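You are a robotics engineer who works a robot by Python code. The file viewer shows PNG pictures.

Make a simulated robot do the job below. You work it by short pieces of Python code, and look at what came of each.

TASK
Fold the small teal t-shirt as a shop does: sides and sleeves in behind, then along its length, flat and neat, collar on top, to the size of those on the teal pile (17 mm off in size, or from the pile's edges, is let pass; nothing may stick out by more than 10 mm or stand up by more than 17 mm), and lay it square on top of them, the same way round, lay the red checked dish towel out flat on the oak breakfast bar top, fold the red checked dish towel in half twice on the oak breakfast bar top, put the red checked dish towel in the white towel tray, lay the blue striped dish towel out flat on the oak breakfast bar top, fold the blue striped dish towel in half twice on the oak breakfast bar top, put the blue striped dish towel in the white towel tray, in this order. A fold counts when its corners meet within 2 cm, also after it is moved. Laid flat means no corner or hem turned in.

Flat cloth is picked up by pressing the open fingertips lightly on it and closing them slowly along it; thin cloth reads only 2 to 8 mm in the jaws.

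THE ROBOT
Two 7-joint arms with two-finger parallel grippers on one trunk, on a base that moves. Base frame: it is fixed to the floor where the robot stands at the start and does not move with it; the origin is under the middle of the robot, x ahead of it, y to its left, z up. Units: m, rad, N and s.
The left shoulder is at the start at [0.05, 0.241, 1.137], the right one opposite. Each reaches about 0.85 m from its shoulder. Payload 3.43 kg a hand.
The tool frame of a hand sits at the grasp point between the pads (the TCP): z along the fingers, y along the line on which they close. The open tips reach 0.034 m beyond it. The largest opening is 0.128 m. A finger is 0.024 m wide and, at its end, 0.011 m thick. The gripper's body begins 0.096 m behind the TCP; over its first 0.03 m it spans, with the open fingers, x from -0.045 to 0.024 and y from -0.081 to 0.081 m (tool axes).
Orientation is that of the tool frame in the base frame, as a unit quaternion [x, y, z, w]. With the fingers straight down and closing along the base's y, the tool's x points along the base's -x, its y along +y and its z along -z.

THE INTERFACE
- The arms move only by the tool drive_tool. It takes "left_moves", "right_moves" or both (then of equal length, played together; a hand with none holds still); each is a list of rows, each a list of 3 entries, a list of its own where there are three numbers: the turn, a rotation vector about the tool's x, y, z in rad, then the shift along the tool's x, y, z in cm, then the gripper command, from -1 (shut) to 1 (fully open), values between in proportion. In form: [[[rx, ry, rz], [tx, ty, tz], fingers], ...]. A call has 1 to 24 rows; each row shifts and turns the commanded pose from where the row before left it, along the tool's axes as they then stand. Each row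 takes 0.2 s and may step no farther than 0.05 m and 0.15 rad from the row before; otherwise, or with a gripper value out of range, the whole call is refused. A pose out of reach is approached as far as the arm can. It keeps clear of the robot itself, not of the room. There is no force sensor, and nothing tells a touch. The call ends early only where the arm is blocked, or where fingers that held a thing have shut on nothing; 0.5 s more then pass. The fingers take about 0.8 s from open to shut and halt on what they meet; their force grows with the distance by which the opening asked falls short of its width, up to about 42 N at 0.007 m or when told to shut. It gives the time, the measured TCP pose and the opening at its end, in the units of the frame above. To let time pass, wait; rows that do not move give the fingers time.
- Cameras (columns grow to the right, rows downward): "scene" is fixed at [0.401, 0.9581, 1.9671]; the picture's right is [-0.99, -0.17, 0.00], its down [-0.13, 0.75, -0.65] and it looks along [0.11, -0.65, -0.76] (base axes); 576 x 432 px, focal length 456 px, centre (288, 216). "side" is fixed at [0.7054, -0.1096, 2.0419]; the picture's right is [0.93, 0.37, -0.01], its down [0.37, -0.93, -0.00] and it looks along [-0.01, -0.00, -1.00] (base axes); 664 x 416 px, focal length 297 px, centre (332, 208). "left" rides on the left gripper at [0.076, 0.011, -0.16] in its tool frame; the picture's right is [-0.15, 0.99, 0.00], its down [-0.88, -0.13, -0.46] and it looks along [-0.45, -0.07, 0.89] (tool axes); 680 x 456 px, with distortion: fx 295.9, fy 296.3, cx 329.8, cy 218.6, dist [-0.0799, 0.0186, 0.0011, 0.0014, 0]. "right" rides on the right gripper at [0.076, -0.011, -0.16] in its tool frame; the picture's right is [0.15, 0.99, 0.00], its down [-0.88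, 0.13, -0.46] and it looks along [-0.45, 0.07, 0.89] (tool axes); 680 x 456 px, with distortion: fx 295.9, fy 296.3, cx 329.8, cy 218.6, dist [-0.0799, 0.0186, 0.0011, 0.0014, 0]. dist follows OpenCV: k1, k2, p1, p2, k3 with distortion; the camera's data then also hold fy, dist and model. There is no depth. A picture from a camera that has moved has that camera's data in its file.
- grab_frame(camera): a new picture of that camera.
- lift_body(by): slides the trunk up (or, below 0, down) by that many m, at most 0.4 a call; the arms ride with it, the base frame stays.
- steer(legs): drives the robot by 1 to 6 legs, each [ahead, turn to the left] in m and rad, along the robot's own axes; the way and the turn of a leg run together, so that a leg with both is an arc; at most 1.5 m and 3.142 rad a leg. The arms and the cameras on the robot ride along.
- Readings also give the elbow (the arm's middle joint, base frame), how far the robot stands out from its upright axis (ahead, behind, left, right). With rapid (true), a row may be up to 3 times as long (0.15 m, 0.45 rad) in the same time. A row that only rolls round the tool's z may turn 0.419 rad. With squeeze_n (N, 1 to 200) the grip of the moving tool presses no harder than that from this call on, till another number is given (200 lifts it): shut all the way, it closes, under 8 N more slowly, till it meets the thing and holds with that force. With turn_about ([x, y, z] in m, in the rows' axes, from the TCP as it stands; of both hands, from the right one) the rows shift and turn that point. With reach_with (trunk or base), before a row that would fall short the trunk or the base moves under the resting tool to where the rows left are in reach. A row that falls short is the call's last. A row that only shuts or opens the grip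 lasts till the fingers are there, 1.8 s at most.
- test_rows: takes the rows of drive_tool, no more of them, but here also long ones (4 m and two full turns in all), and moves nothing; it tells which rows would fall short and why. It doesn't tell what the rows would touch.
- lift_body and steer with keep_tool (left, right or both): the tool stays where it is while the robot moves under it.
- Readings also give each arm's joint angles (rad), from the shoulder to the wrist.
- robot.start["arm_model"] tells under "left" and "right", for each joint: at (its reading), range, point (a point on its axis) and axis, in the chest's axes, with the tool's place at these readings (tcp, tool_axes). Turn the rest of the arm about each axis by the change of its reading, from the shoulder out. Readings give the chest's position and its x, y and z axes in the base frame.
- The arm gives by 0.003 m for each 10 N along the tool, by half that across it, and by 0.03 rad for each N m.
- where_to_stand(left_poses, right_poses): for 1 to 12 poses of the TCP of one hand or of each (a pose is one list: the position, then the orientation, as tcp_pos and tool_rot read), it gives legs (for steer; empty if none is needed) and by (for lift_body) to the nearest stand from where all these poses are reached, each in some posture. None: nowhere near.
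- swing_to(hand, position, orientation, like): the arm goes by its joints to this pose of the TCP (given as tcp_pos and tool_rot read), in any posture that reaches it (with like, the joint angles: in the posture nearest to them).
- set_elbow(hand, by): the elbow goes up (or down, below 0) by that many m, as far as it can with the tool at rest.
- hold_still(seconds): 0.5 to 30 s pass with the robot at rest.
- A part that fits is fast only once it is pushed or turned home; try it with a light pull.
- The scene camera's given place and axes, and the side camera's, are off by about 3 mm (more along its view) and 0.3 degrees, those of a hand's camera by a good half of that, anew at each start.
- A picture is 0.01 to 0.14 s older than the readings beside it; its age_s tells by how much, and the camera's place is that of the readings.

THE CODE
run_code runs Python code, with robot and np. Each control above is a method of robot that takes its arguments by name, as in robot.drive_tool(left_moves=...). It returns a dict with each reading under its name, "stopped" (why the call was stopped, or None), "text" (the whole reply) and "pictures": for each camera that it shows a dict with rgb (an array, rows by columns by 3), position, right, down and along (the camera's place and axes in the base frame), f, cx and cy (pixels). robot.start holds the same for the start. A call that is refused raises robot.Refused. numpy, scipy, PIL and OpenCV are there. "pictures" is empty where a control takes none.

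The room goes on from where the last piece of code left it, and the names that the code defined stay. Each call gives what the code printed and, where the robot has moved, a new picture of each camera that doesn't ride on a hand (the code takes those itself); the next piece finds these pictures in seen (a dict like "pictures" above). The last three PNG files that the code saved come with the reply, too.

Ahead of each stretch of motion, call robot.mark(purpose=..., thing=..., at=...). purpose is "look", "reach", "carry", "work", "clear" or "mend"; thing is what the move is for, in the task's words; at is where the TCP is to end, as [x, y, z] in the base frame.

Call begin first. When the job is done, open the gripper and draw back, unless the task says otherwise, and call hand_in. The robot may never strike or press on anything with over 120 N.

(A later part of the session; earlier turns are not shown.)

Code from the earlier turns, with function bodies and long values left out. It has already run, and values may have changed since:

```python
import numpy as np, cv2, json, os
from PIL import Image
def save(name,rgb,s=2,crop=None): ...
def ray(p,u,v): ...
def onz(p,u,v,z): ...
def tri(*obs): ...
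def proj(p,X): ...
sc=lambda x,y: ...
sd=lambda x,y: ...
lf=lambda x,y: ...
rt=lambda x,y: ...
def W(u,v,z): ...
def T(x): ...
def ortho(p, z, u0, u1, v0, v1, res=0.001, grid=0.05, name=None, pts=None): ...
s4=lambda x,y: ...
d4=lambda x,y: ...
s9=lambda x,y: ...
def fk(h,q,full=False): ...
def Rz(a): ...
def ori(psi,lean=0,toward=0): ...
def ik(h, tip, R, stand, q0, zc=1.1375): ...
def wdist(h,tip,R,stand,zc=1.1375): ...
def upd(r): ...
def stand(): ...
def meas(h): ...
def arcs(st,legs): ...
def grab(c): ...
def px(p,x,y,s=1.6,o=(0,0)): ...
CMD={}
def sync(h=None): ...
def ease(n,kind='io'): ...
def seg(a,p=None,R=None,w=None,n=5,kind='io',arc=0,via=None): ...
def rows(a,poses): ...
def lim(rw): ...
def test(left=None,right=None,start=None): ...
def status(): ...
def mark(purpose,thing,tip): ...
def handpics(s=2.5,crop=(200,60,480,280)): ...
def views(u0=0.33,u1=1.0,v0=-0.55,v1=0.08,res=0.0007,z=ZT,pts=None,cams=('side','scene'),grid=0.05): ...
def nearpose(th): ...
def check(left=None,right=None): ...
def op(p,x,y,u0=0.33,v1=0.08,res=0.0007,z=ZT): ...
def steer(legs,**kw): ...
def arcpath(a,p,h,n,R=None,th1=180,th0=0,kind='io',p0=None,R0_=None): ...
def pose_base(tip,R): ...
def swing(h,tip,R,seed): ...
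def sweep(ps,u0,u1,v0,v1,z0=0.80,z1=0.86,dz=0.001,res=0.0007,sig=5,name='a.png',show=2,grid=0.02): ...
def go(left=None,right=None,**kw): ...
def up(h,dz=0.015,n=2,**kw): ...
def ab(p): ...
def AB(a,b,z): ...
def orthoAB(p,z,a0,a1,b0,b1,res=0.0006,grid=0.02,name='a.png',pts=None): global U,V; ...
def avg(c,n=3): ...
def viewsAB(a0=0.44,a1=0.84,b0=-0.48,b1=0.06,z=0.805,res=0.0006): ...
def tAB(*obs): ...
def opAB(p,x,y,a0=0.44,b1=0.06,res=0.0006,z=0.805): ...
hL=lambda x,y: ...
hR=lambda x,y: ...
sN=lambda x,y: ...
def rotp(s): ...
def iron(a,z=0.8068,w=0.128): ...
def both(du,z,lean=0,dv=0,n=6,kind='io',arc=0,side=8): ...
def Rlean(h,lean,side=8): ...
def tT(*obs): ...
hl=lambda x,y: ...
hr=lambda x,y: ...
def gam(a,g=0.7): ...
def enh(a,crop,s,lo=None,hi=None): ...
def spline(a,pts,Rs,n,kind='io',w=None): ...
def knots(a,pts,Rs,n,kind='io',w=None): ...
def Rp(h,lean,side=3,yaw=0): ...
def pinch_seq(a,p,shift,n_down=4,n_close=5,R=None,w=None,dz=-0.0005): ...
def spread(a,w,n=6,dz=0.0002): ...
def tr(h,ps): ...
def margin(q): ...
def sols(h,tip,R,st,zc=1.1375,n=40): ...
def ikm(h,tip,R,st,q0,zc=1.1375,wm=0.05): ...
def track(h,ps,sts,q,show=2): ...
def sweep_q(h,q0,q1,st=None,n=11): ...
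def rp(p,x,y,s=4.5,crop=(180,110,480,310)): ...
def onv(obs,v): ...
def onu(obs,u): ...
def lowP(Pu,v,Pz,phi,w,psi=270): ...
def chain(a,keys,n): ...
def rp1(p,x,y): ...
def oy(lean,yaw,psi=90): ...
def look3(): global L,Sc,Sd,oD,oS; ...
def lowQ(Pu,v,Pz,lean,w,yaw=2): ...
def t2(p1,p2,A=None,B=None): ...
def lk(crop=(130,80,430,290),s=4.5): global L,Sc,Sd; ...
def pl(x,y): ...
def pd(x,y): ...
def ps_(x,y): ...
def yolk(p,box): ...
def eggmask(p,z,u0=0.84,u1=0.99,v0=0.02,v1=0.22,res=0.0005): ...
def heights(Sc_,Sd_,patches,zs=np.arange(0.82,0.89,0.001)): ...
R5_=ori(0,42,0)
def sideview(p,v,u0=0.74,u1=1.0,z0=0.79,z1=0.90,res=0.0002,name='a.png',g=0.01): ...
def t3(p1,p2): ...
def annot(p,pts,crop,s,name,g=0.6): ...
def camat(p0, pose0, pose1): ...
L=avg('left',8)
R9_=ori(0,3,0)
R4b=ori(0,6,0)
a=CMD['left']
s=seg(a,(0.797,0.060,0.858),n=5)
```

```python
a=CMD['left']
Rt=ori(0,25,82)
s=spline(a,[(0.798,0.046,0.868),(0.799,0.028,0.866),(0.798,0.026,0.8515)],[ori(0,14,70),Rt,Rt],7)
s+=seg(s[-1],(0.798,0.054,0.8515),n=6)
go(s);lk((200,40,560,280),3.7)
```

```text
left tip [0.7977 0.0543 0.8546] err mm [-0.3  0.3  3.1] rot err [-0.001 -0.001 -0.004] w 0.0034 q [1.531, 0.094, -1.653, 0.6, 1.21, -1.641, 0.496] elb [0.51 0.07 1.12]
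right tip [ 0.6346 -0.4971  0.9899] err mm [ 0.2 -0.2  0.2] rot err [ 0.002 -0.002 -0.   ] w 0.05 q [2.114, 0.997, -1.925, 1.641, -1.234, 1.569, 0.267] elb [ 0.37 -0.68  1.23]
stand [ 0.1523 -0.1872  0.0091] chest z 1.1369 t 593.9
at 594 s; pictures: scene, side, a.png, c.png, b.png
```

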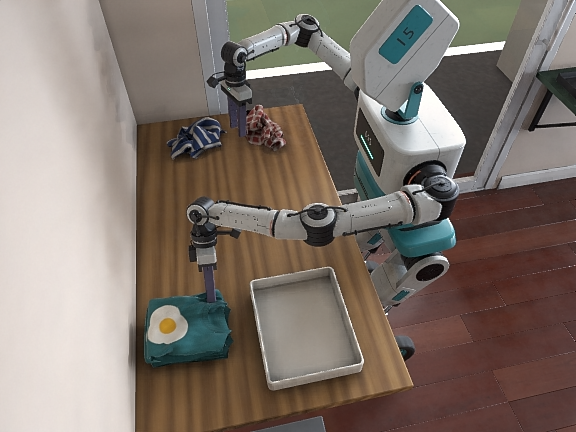

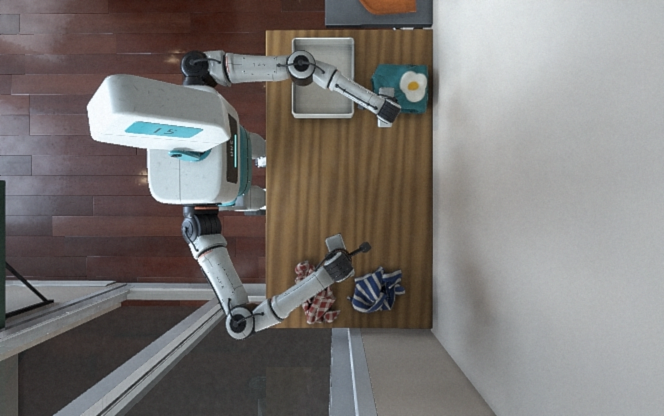

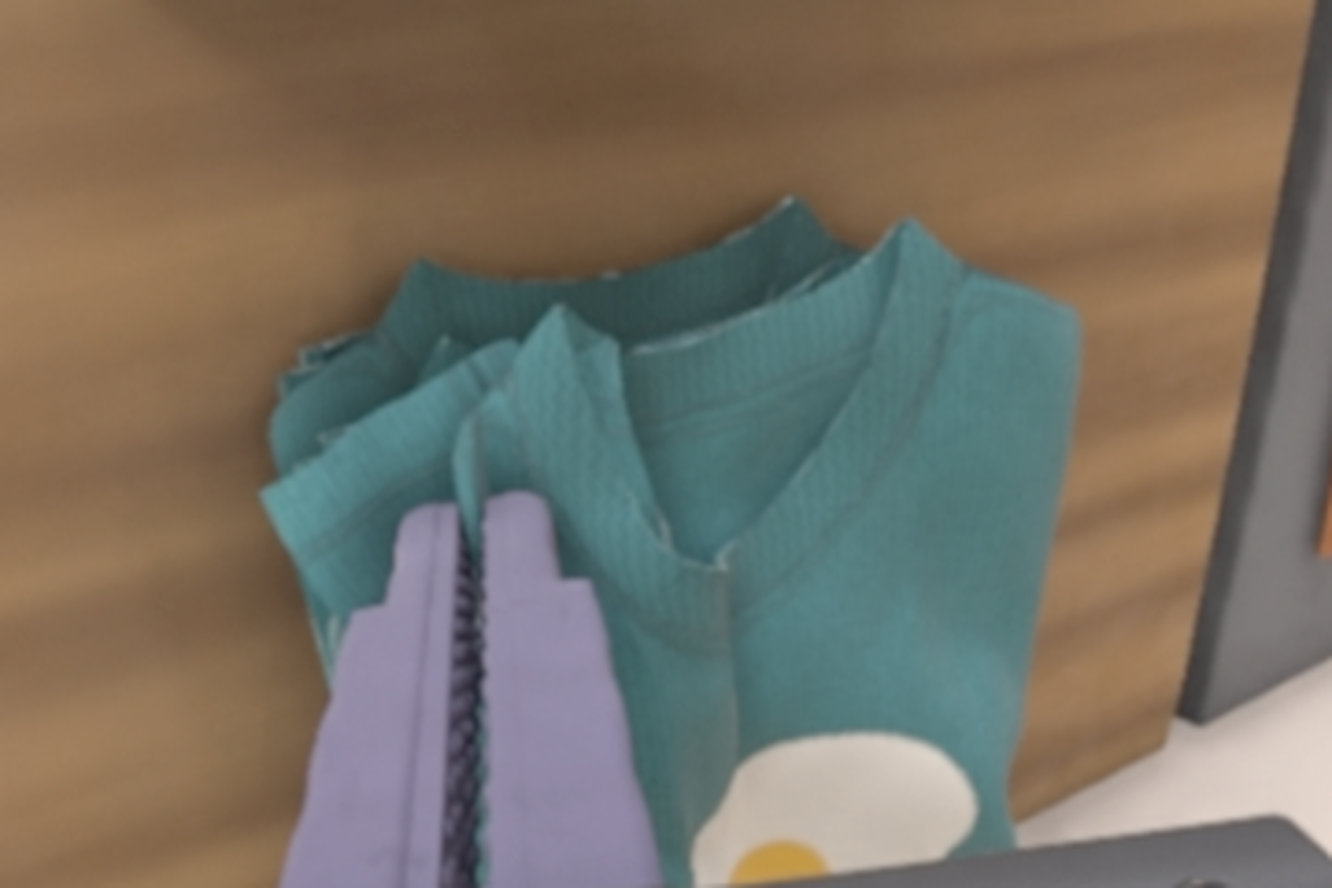

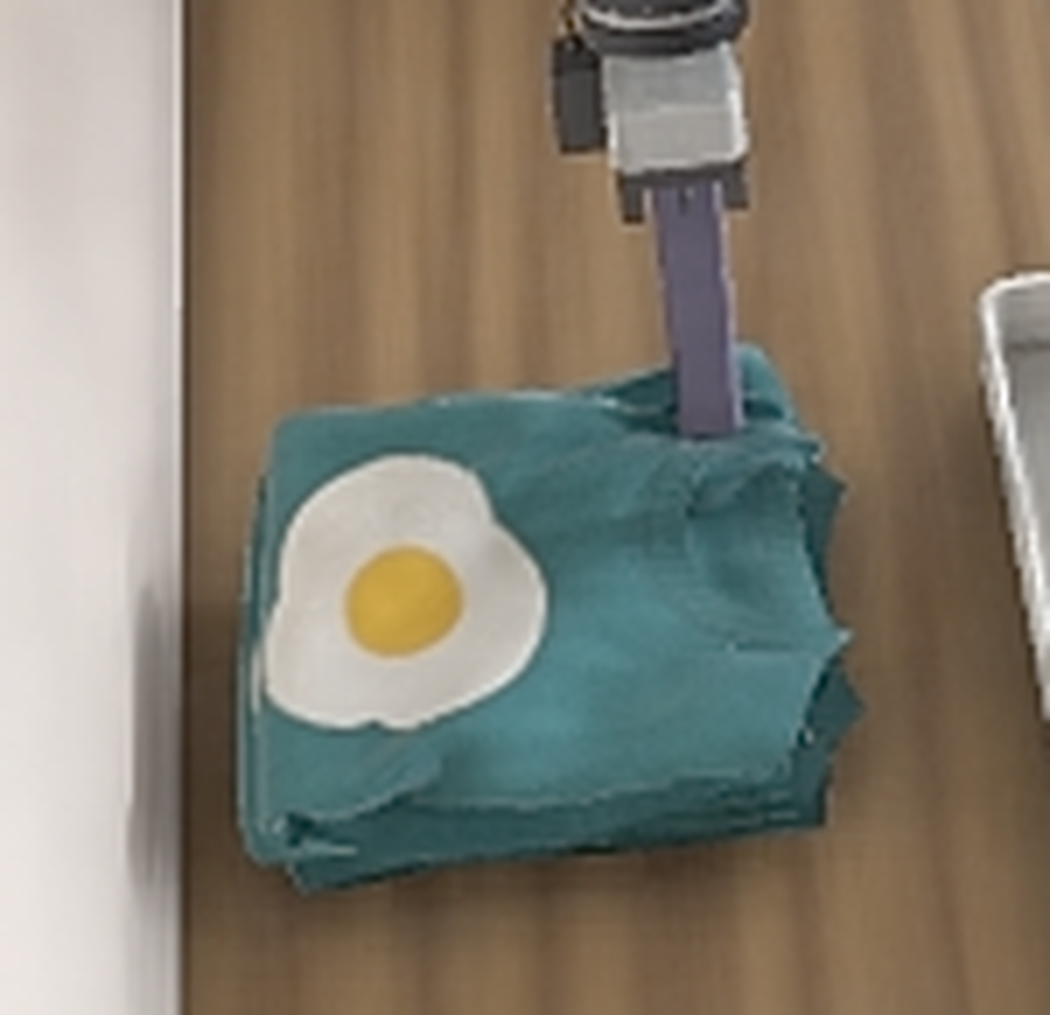

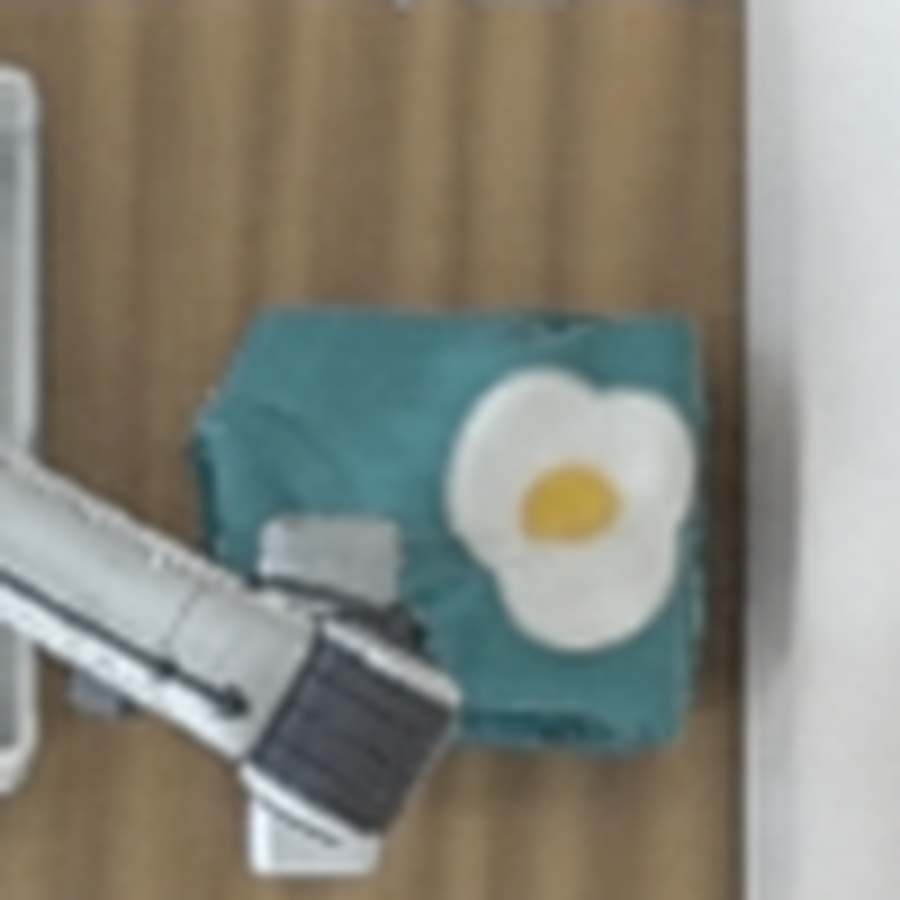

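```python
a=CMD['left']
mark('work','shoulder of the teal t-shirt',(0.797,0.039,0.857))
s=spline(a,[(0.798,0.054,0.866),(0.797,0.042,0.870),(0.796,0.038,0.8565)],[Rt,ori(0,16,75),ori(0,8,40)],7)
s+=seg(s[-1],(0.796,0.027,0.856),ori(0,6,0),w=0.026,n=4,kind='l')
mark('clear','teal t-shirt',(0.80,0.10,0.945))
s+=spline(s[-1],[(0.796,0.022,0.868),(0.793,0.04,0.91),(0.80,0.112,0.945)],[ori(0,6,0),ori(0,12,0),ori(0,20,0)],9,w=[0.03,0.06,0.125])
go(s);lk((170,20,510,260),4)
ortho(dict(L,rgb=gam(L['rgb'])),0.86,0.70,1.02,-0.03,0.26,0.0003,0.02,name='a.png')
```

```text
left tip [0.7999 0.1129 0.9478] err mm [-0.1  0.9  2.8] rot err [ 0.001 -0.003 -0.001] w 0.1252 q [1.602, 0.719, -1.407, 1.265, 1.358, -1.45, 0.529] elb [0.44 0.25 1.15]
right tip [ 0.6345 -0.4969  0.9901] err mm [ 0.1 -0.1  0.4] rot err [ 0.002 -0.002 -0.   ] w 0.05 q [2.115, 0.997, -1.925, 1.639, -1.232, 1.571, 0.267] elb [ 0.37 -0.68  1.23]
stand [ 0.1523 -0.1872  0.0091] chest z 1.136 t 598.2
at 598 s; pictures: scene, side, c.png, b.png, a.png
```

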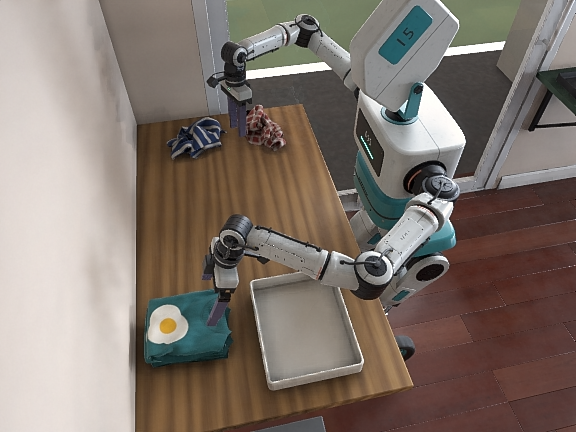

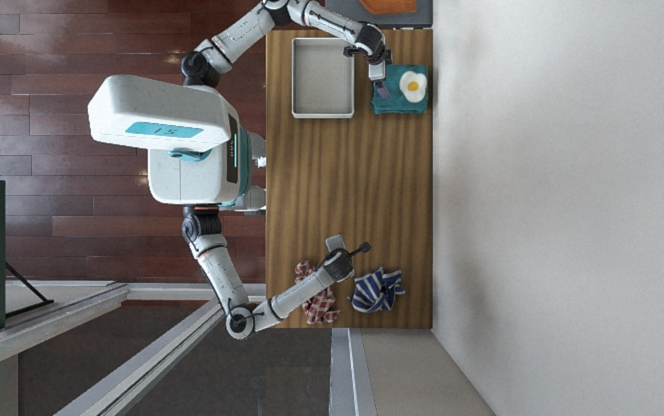

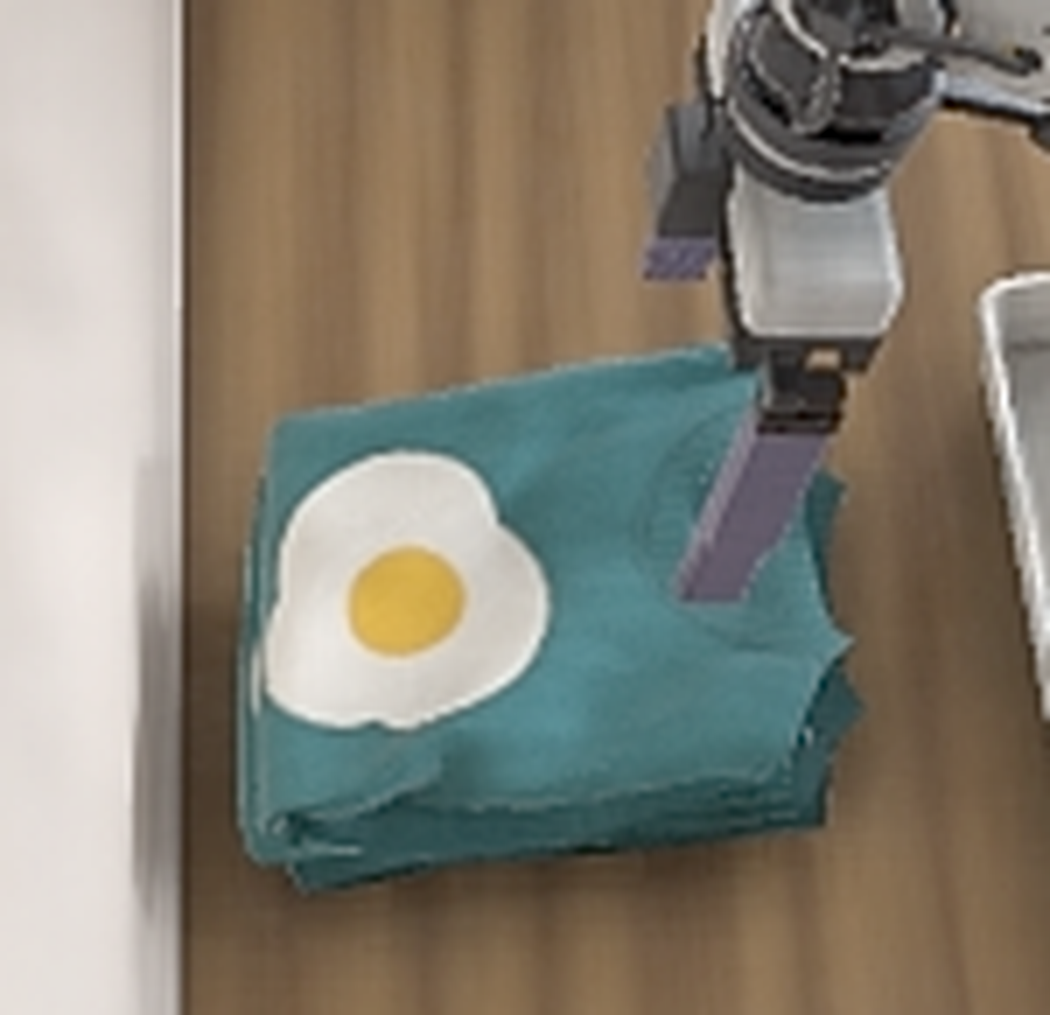

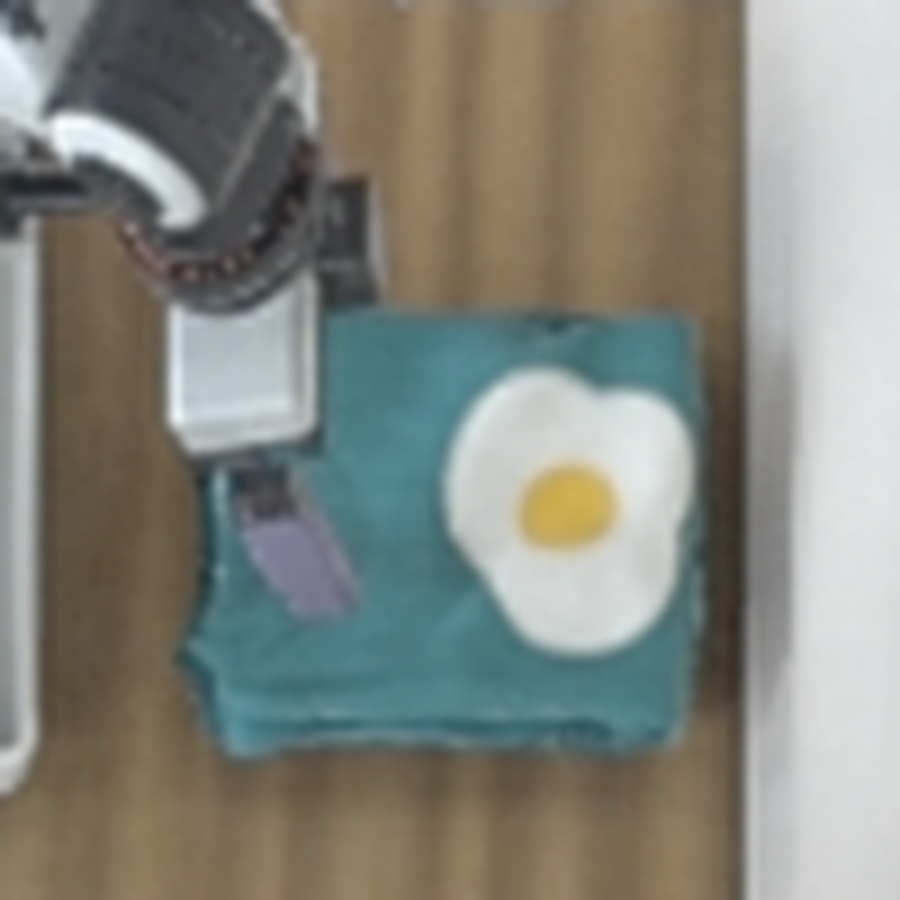

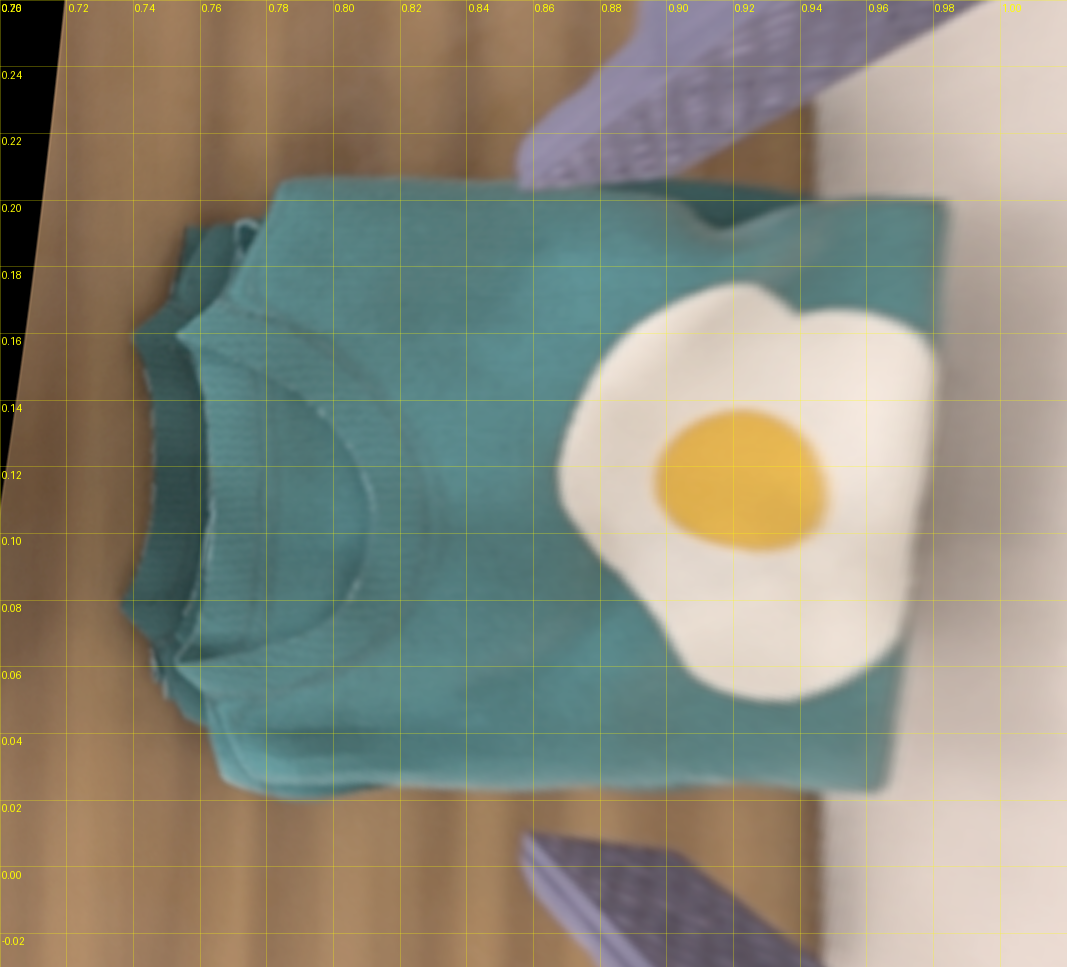

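```python
a=CMD['left']
mark('work','fold of the teal t-shirt',(0.948,0.114,0.853))
s=spline(a,[(0.87,0.114,0.93),(0.925,0.114,0.895),(0.946,0.114,0.866)],[ori(0,33,0),R5_,R5_],8,kind='i',w=[0.122,0.124,0.124])
s+=seg(s[-1],(0.947,0.114,0.8535),n=2,kind='o')
go(s,quiet=True)
s=seg(CMD['left'],(0.950,0.114,0.884),n=3)
go(s);lk((170,20,510,260),4)
```

```text
left tip [0.9495 0.1141 0.8866] err mm [-0.5  0.1  2.6] rot err [-0.002  0.    -0.   ] w 0.1224 q [1.414, 0.492, -1.391, 0.817, 1.134, -0.86, 0.405] elb [0.48 0.19 1.1 ]
right tip [ 0.6346 -0.497   0.9901] err mm [ 0.2 -0.1  0.4] rot err [ 0.002 -0.002 -0.   ] w 0.05 q [2.114, 0.997, -1.925, 1.641, -1.234, 1.571, 0.267] elb [ 0.37 -0.68  1.23]
stand [ 0.1523 -0.1872  0.0091] chest z 1.1368 t 602.3
at 602 s; pictures: scene, side, a.png, c.png, b.png
```

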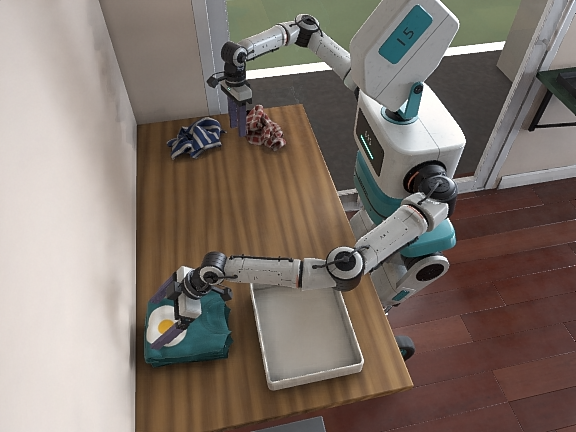

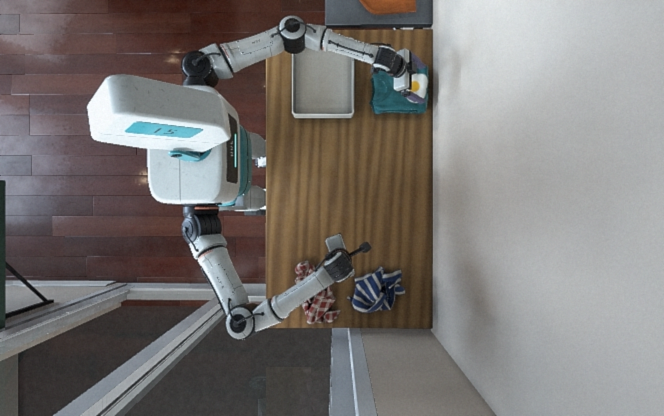

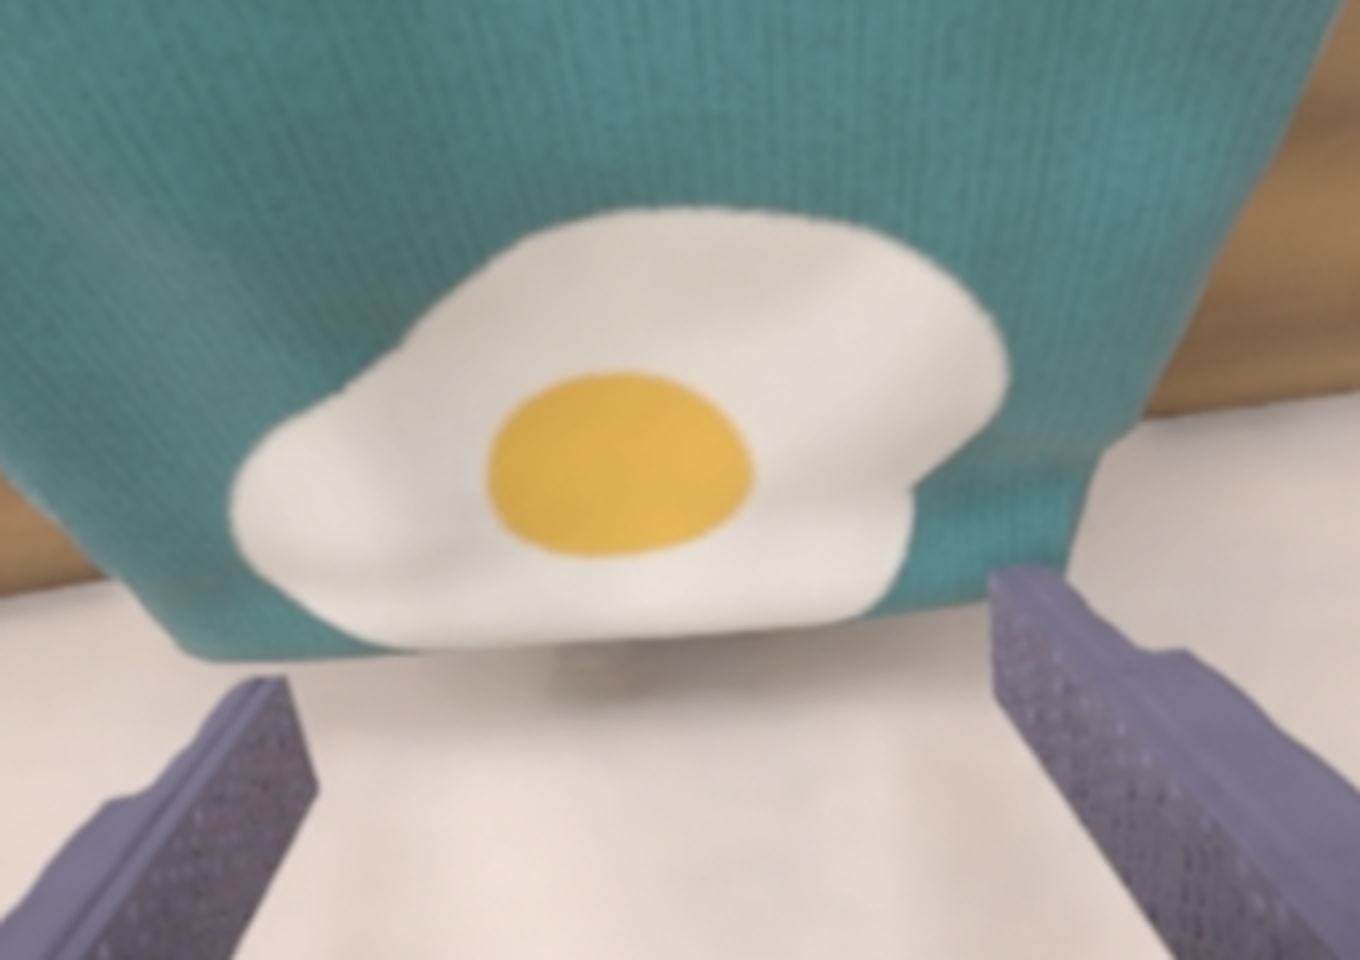

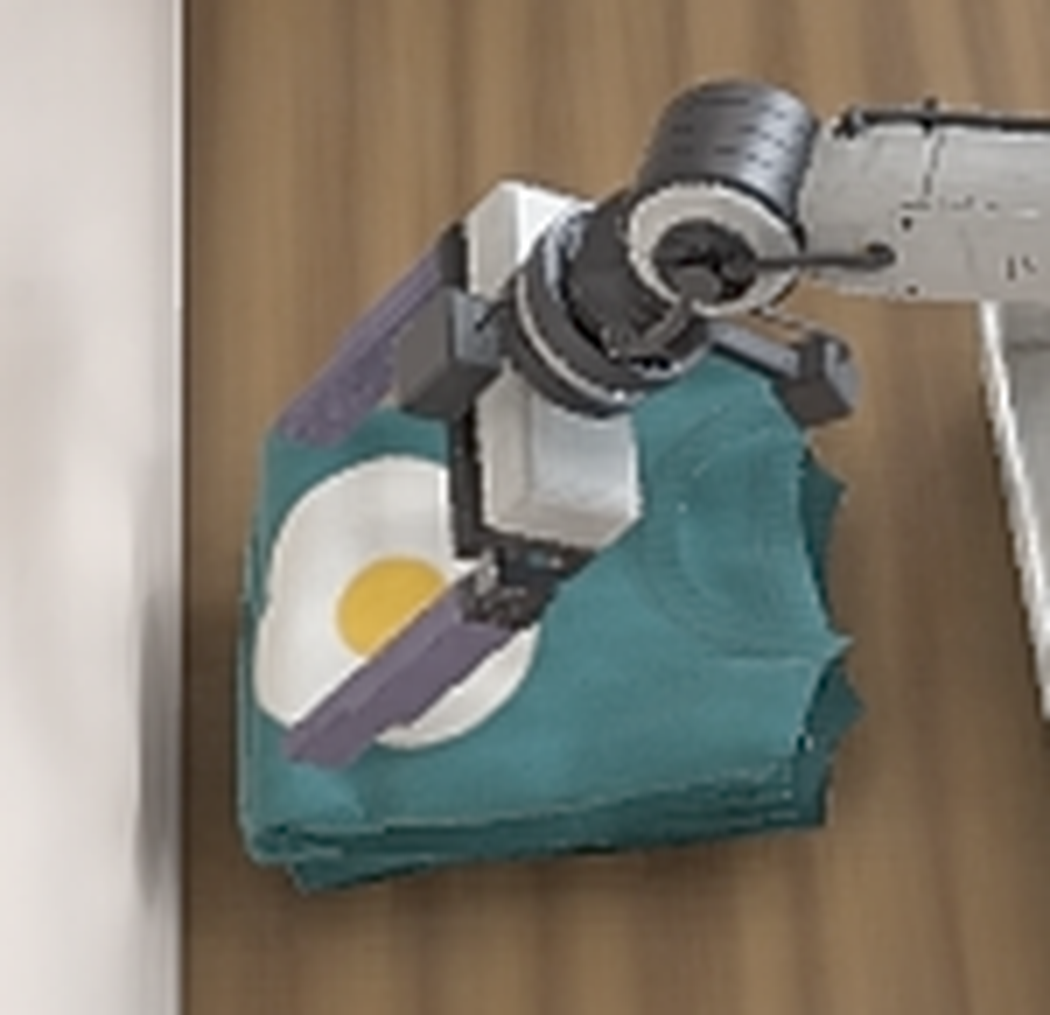

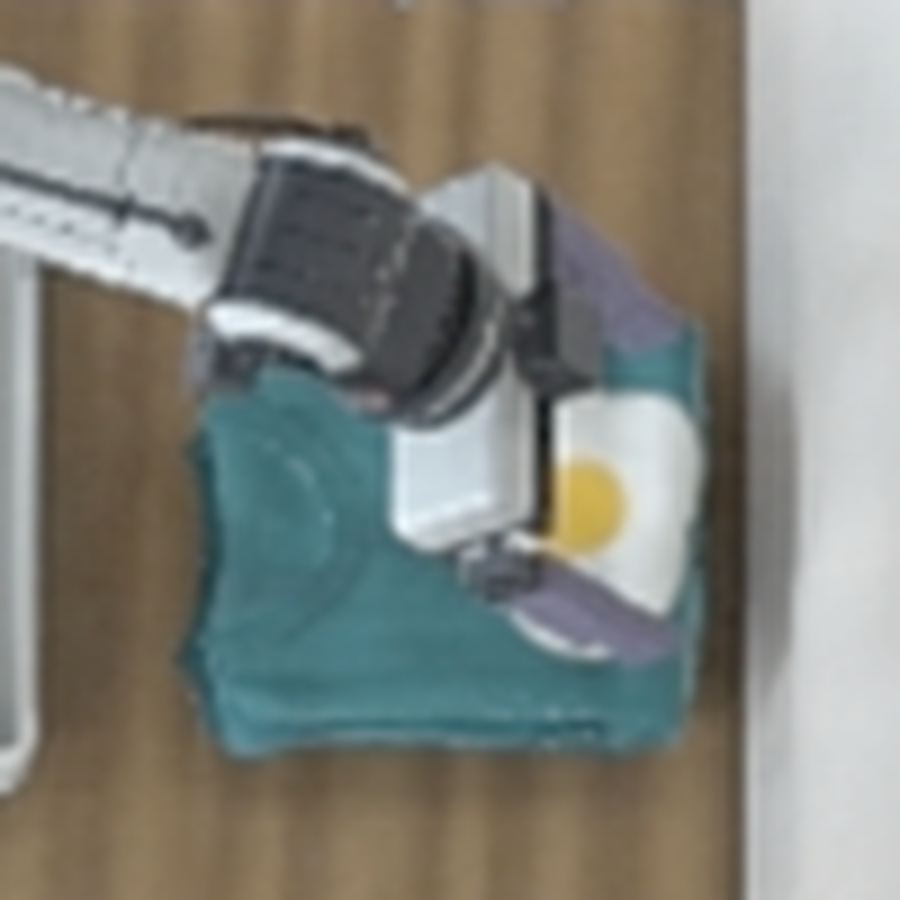

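```python
a=CMD['left']
Rq=Rz(np.radians(-3.7))@ori(0,45,0)
s=seg(a,(0.966,0.114,0.888),Rq,n=2)
s+=seg(s[-1],(0.968,0.114,0.853),n=3)
go(s)
s=seg(CMD['left'],(0.966,0.114,0.886),n=3)
s+=seg(s[-1],(0.966,0.114,0.888),w=0.05,n=3,kind='l')
s+=seg(s[-1],(0.967,0.114,0.852),n=3)
go(s)
mark('clear','teal t-shirt',(0.80,0.112,0.95))
s=spline(CMD['left'],[(0.963,0.114,0.882),(0.91,0.114,0.927),(0.80,0.112,0.95)],[Rq,ori(0,37,0),ori(0,20,0)],9,w=[0.05,0.08,0.125])
go(s);lk((170,20,510,260),4)
ortho(dict(L,rgb=gam(L['rgb'])),0.86,0.70,1.02,-0.03,0.26,0.0003,0.02,name='a.png')
```

```text
left tip [0.9686 0.1133 0.859 ] err mm [ 0.6 -0.7  6. ] rot err [ 0.002 -0.007 -0.006] w 0.1222 q [1.358, 0.433, -1.386, 0.658, 1.223, -0.696, 0.215] elb [0.48 0.17 1.08]
right tip [ 0.6342 -0.4971  0.9901] err mm [-0.2 -0.3  0.4] rot err [ 0.002 -0.002 -0.   ] w 0.05 q [2.112, 0.998, -1.925, 1.641, -1.236, 1.567, 0.267] elb [ 0.37 -0.68  1.23]
stand [ 0.1523 -0.1872  0.0091] chest z 1.1377 t 604.5
left tip [0.9675 0.1136 0.8583] err mm [ 0.5 -0.4  6.3] rot err [ 0.003 -0.008  0.001] w 0.05 q [1.349, 0.436, -1.367, 0.672, 1.19, -0.703, 0.236] elb [0.48 0.17 1.08]
right tip [ 0.6341 -0.4972  0.9903] err mm [-0.3 -0.3  0.6] rot err [ 0.002 -0.002 -0.   ] w 0.05 q [2.112, 0.998, -1.927, 1.641, -1.236, 1.567, 0.267] elb [ 0.37 -0.68  1.23]
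stand [ 0.1523 -0.1872  0.0091] chest z 1.1379 t 607.6
left tip [0.7997 0.1121 0.9524] err mm [-0.3  0.1  2.4] rot err [-0.001 -0.003 -0.001] w 0.125 q [1.618, 0.719, -1.417, 1.264, 1.37, -1.452, 0.531] elb [0.44 0.25 1.15]
right tip [ 0.6346 -0.4969  0.9901] err mm [ 0.2 -0.1  0.4] rot err [0. 0. 0.] w 0.05 q [2.114, 0.997, -1.925, 1.639, -1.234, 1.571, 0.267] elb [ 0.37 -0.68  1.23]
stand [ 0.1523 -0.1871  0.0091] chest z 1.1365 t 609.9
at 610 s; pictures: scene, side, c.png, b.png, a.png
```

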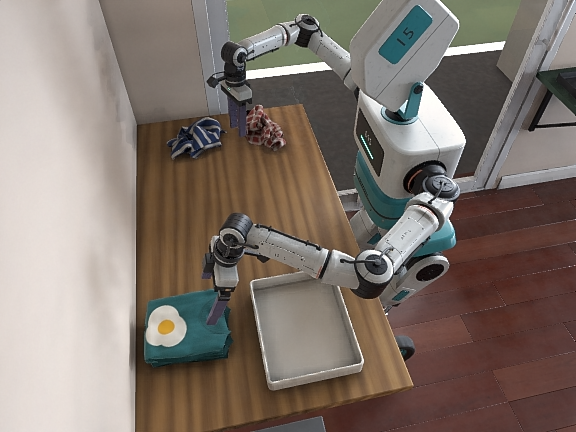

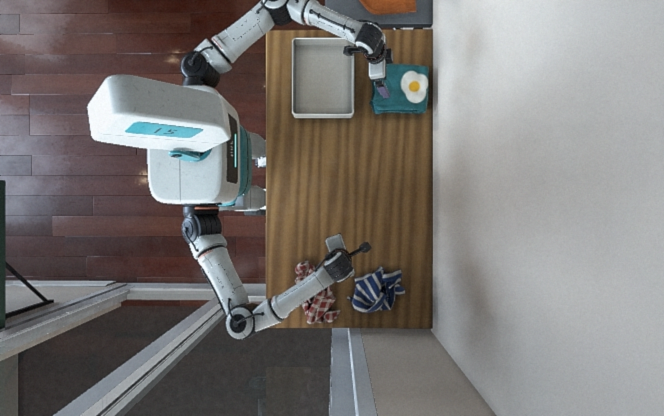

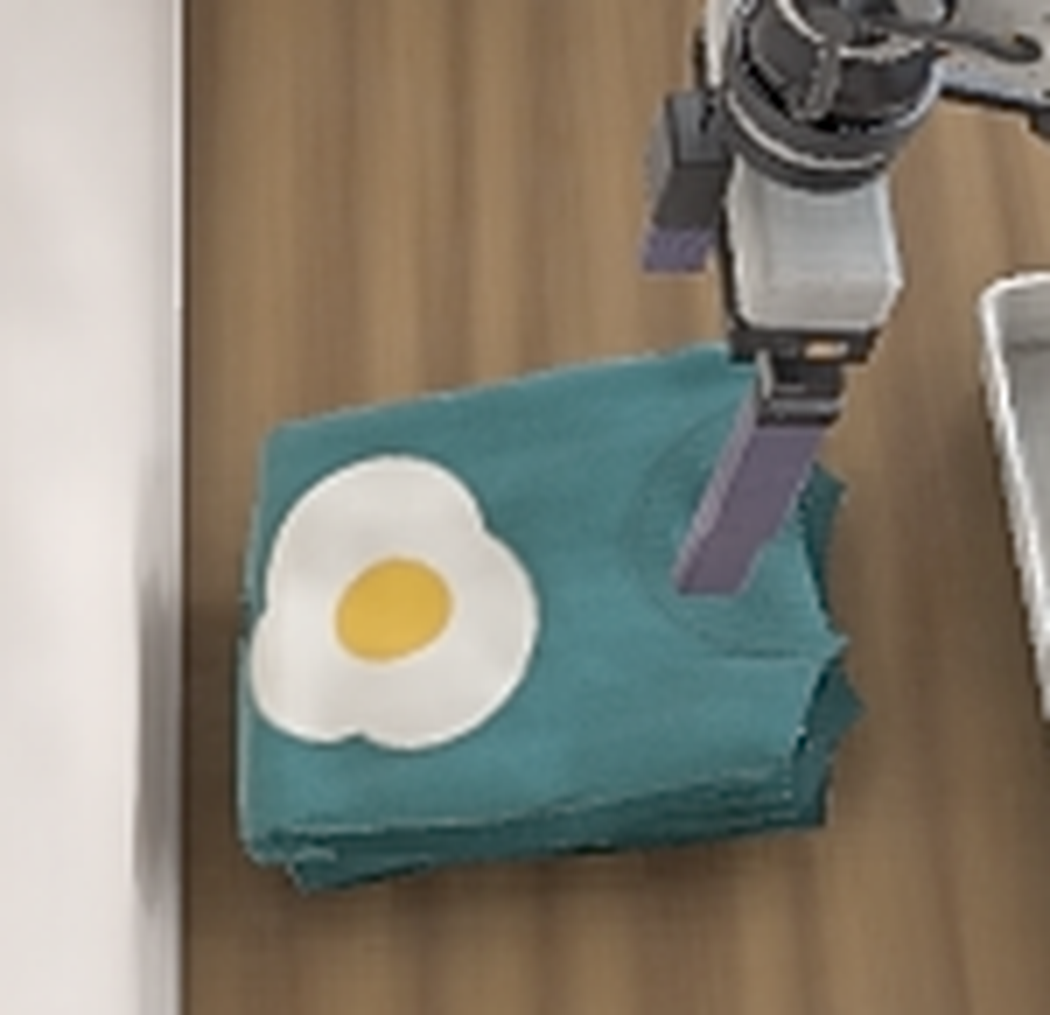

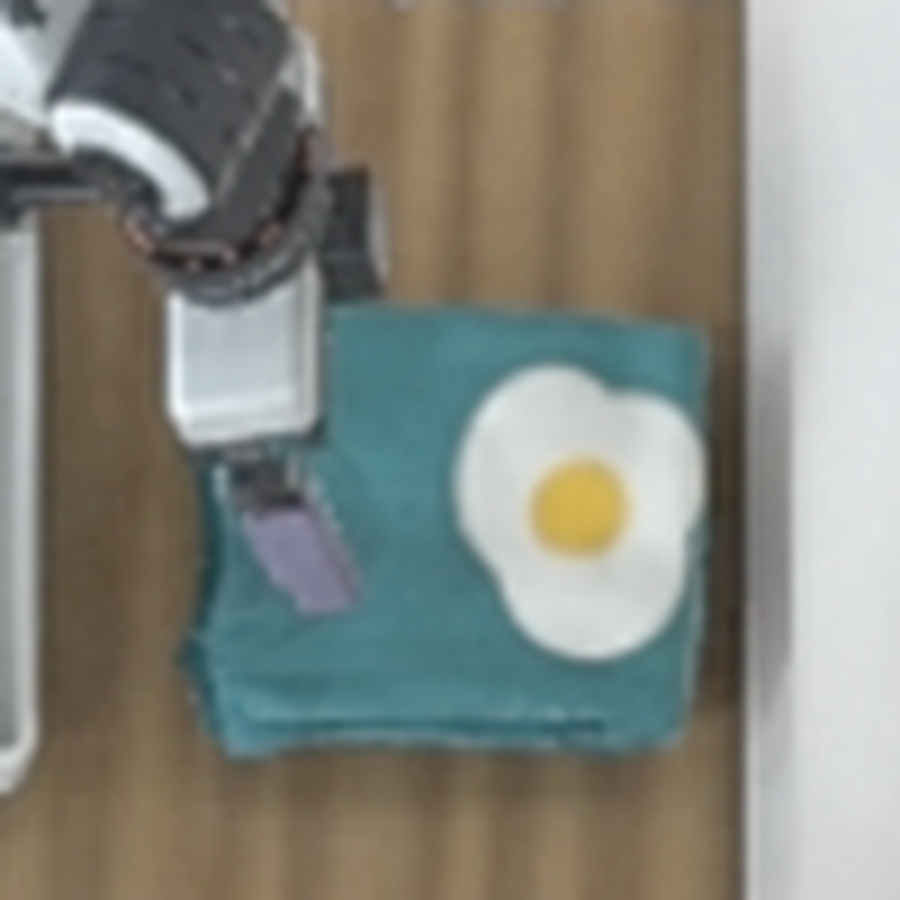

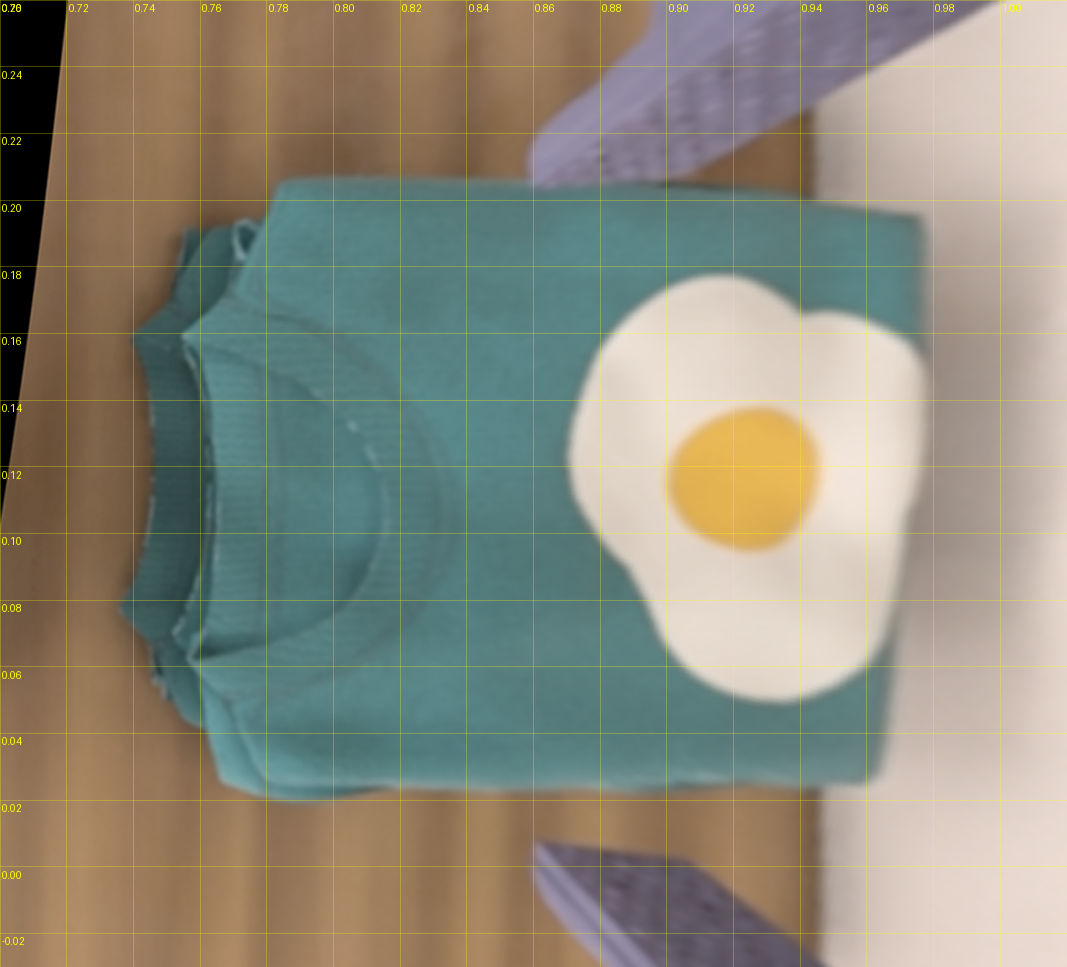

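```python
Sc=avg('scene',12);Sd=avg('side',12);L=avg('left',8)
print('yolk',tT(yolk(Sc,(152,314,180,341)),yolk(Sd,(405,78,423,95))))
print('now',heights(Sc,Sd,[(0.91,0.177,0.018),(0.95,0.166,0.015),(0.93,0.052,0.018),(0.895,0.08,0.015)]))
ims=[ortho(dict(p_,rgb=gam(p_['rgb'])),0.855,0.73,1.0,0.0,0.07,0.0002,0.01,name=n_) for p_,n_ in ((L,'t1.png'),(Sd,'t2.png'),(Sc,'t3.png'))]
Image.fromarray(np.vstack([np.array(Image.open(n_)) for n_ in ('t1.png','t2.png','t3.png')])).save('a.png')
ims=[ortho(dict(p_,rgb=gam(p_['rgb'])),0.855,0.73,1.0,0.165,0.235,0.0002,0.01,name=n_) for p_,n_ in ((L,'t1.png'),(Sd,'t2.png'),(Sc,'t3.png'))]
Image.fromarray(np.vstack([np.array(Image.open(n_)) for n_ in ('t1.png','t2.png','t3.png')])).save('b.png')
save('c.png',gam(L['rgb']),4,(170,20,510,260))
print(T(np.array(L['position'])))
```

```text
yolk (array([0.9234, 0.1174, 0.8675]), [0.0016, 0.0016])
now [(0.91, 0.177, np.float64(0.872)), (0.95, 0.166, np.float64(0.869)), (0.93, 0.052, np.float64(0.869)), (0.895, 0.08, np.float64(0.863))]
[0.6617 0.1233 1.1085]
at 610 s; pictures: t3.png, b.png, c.png
```

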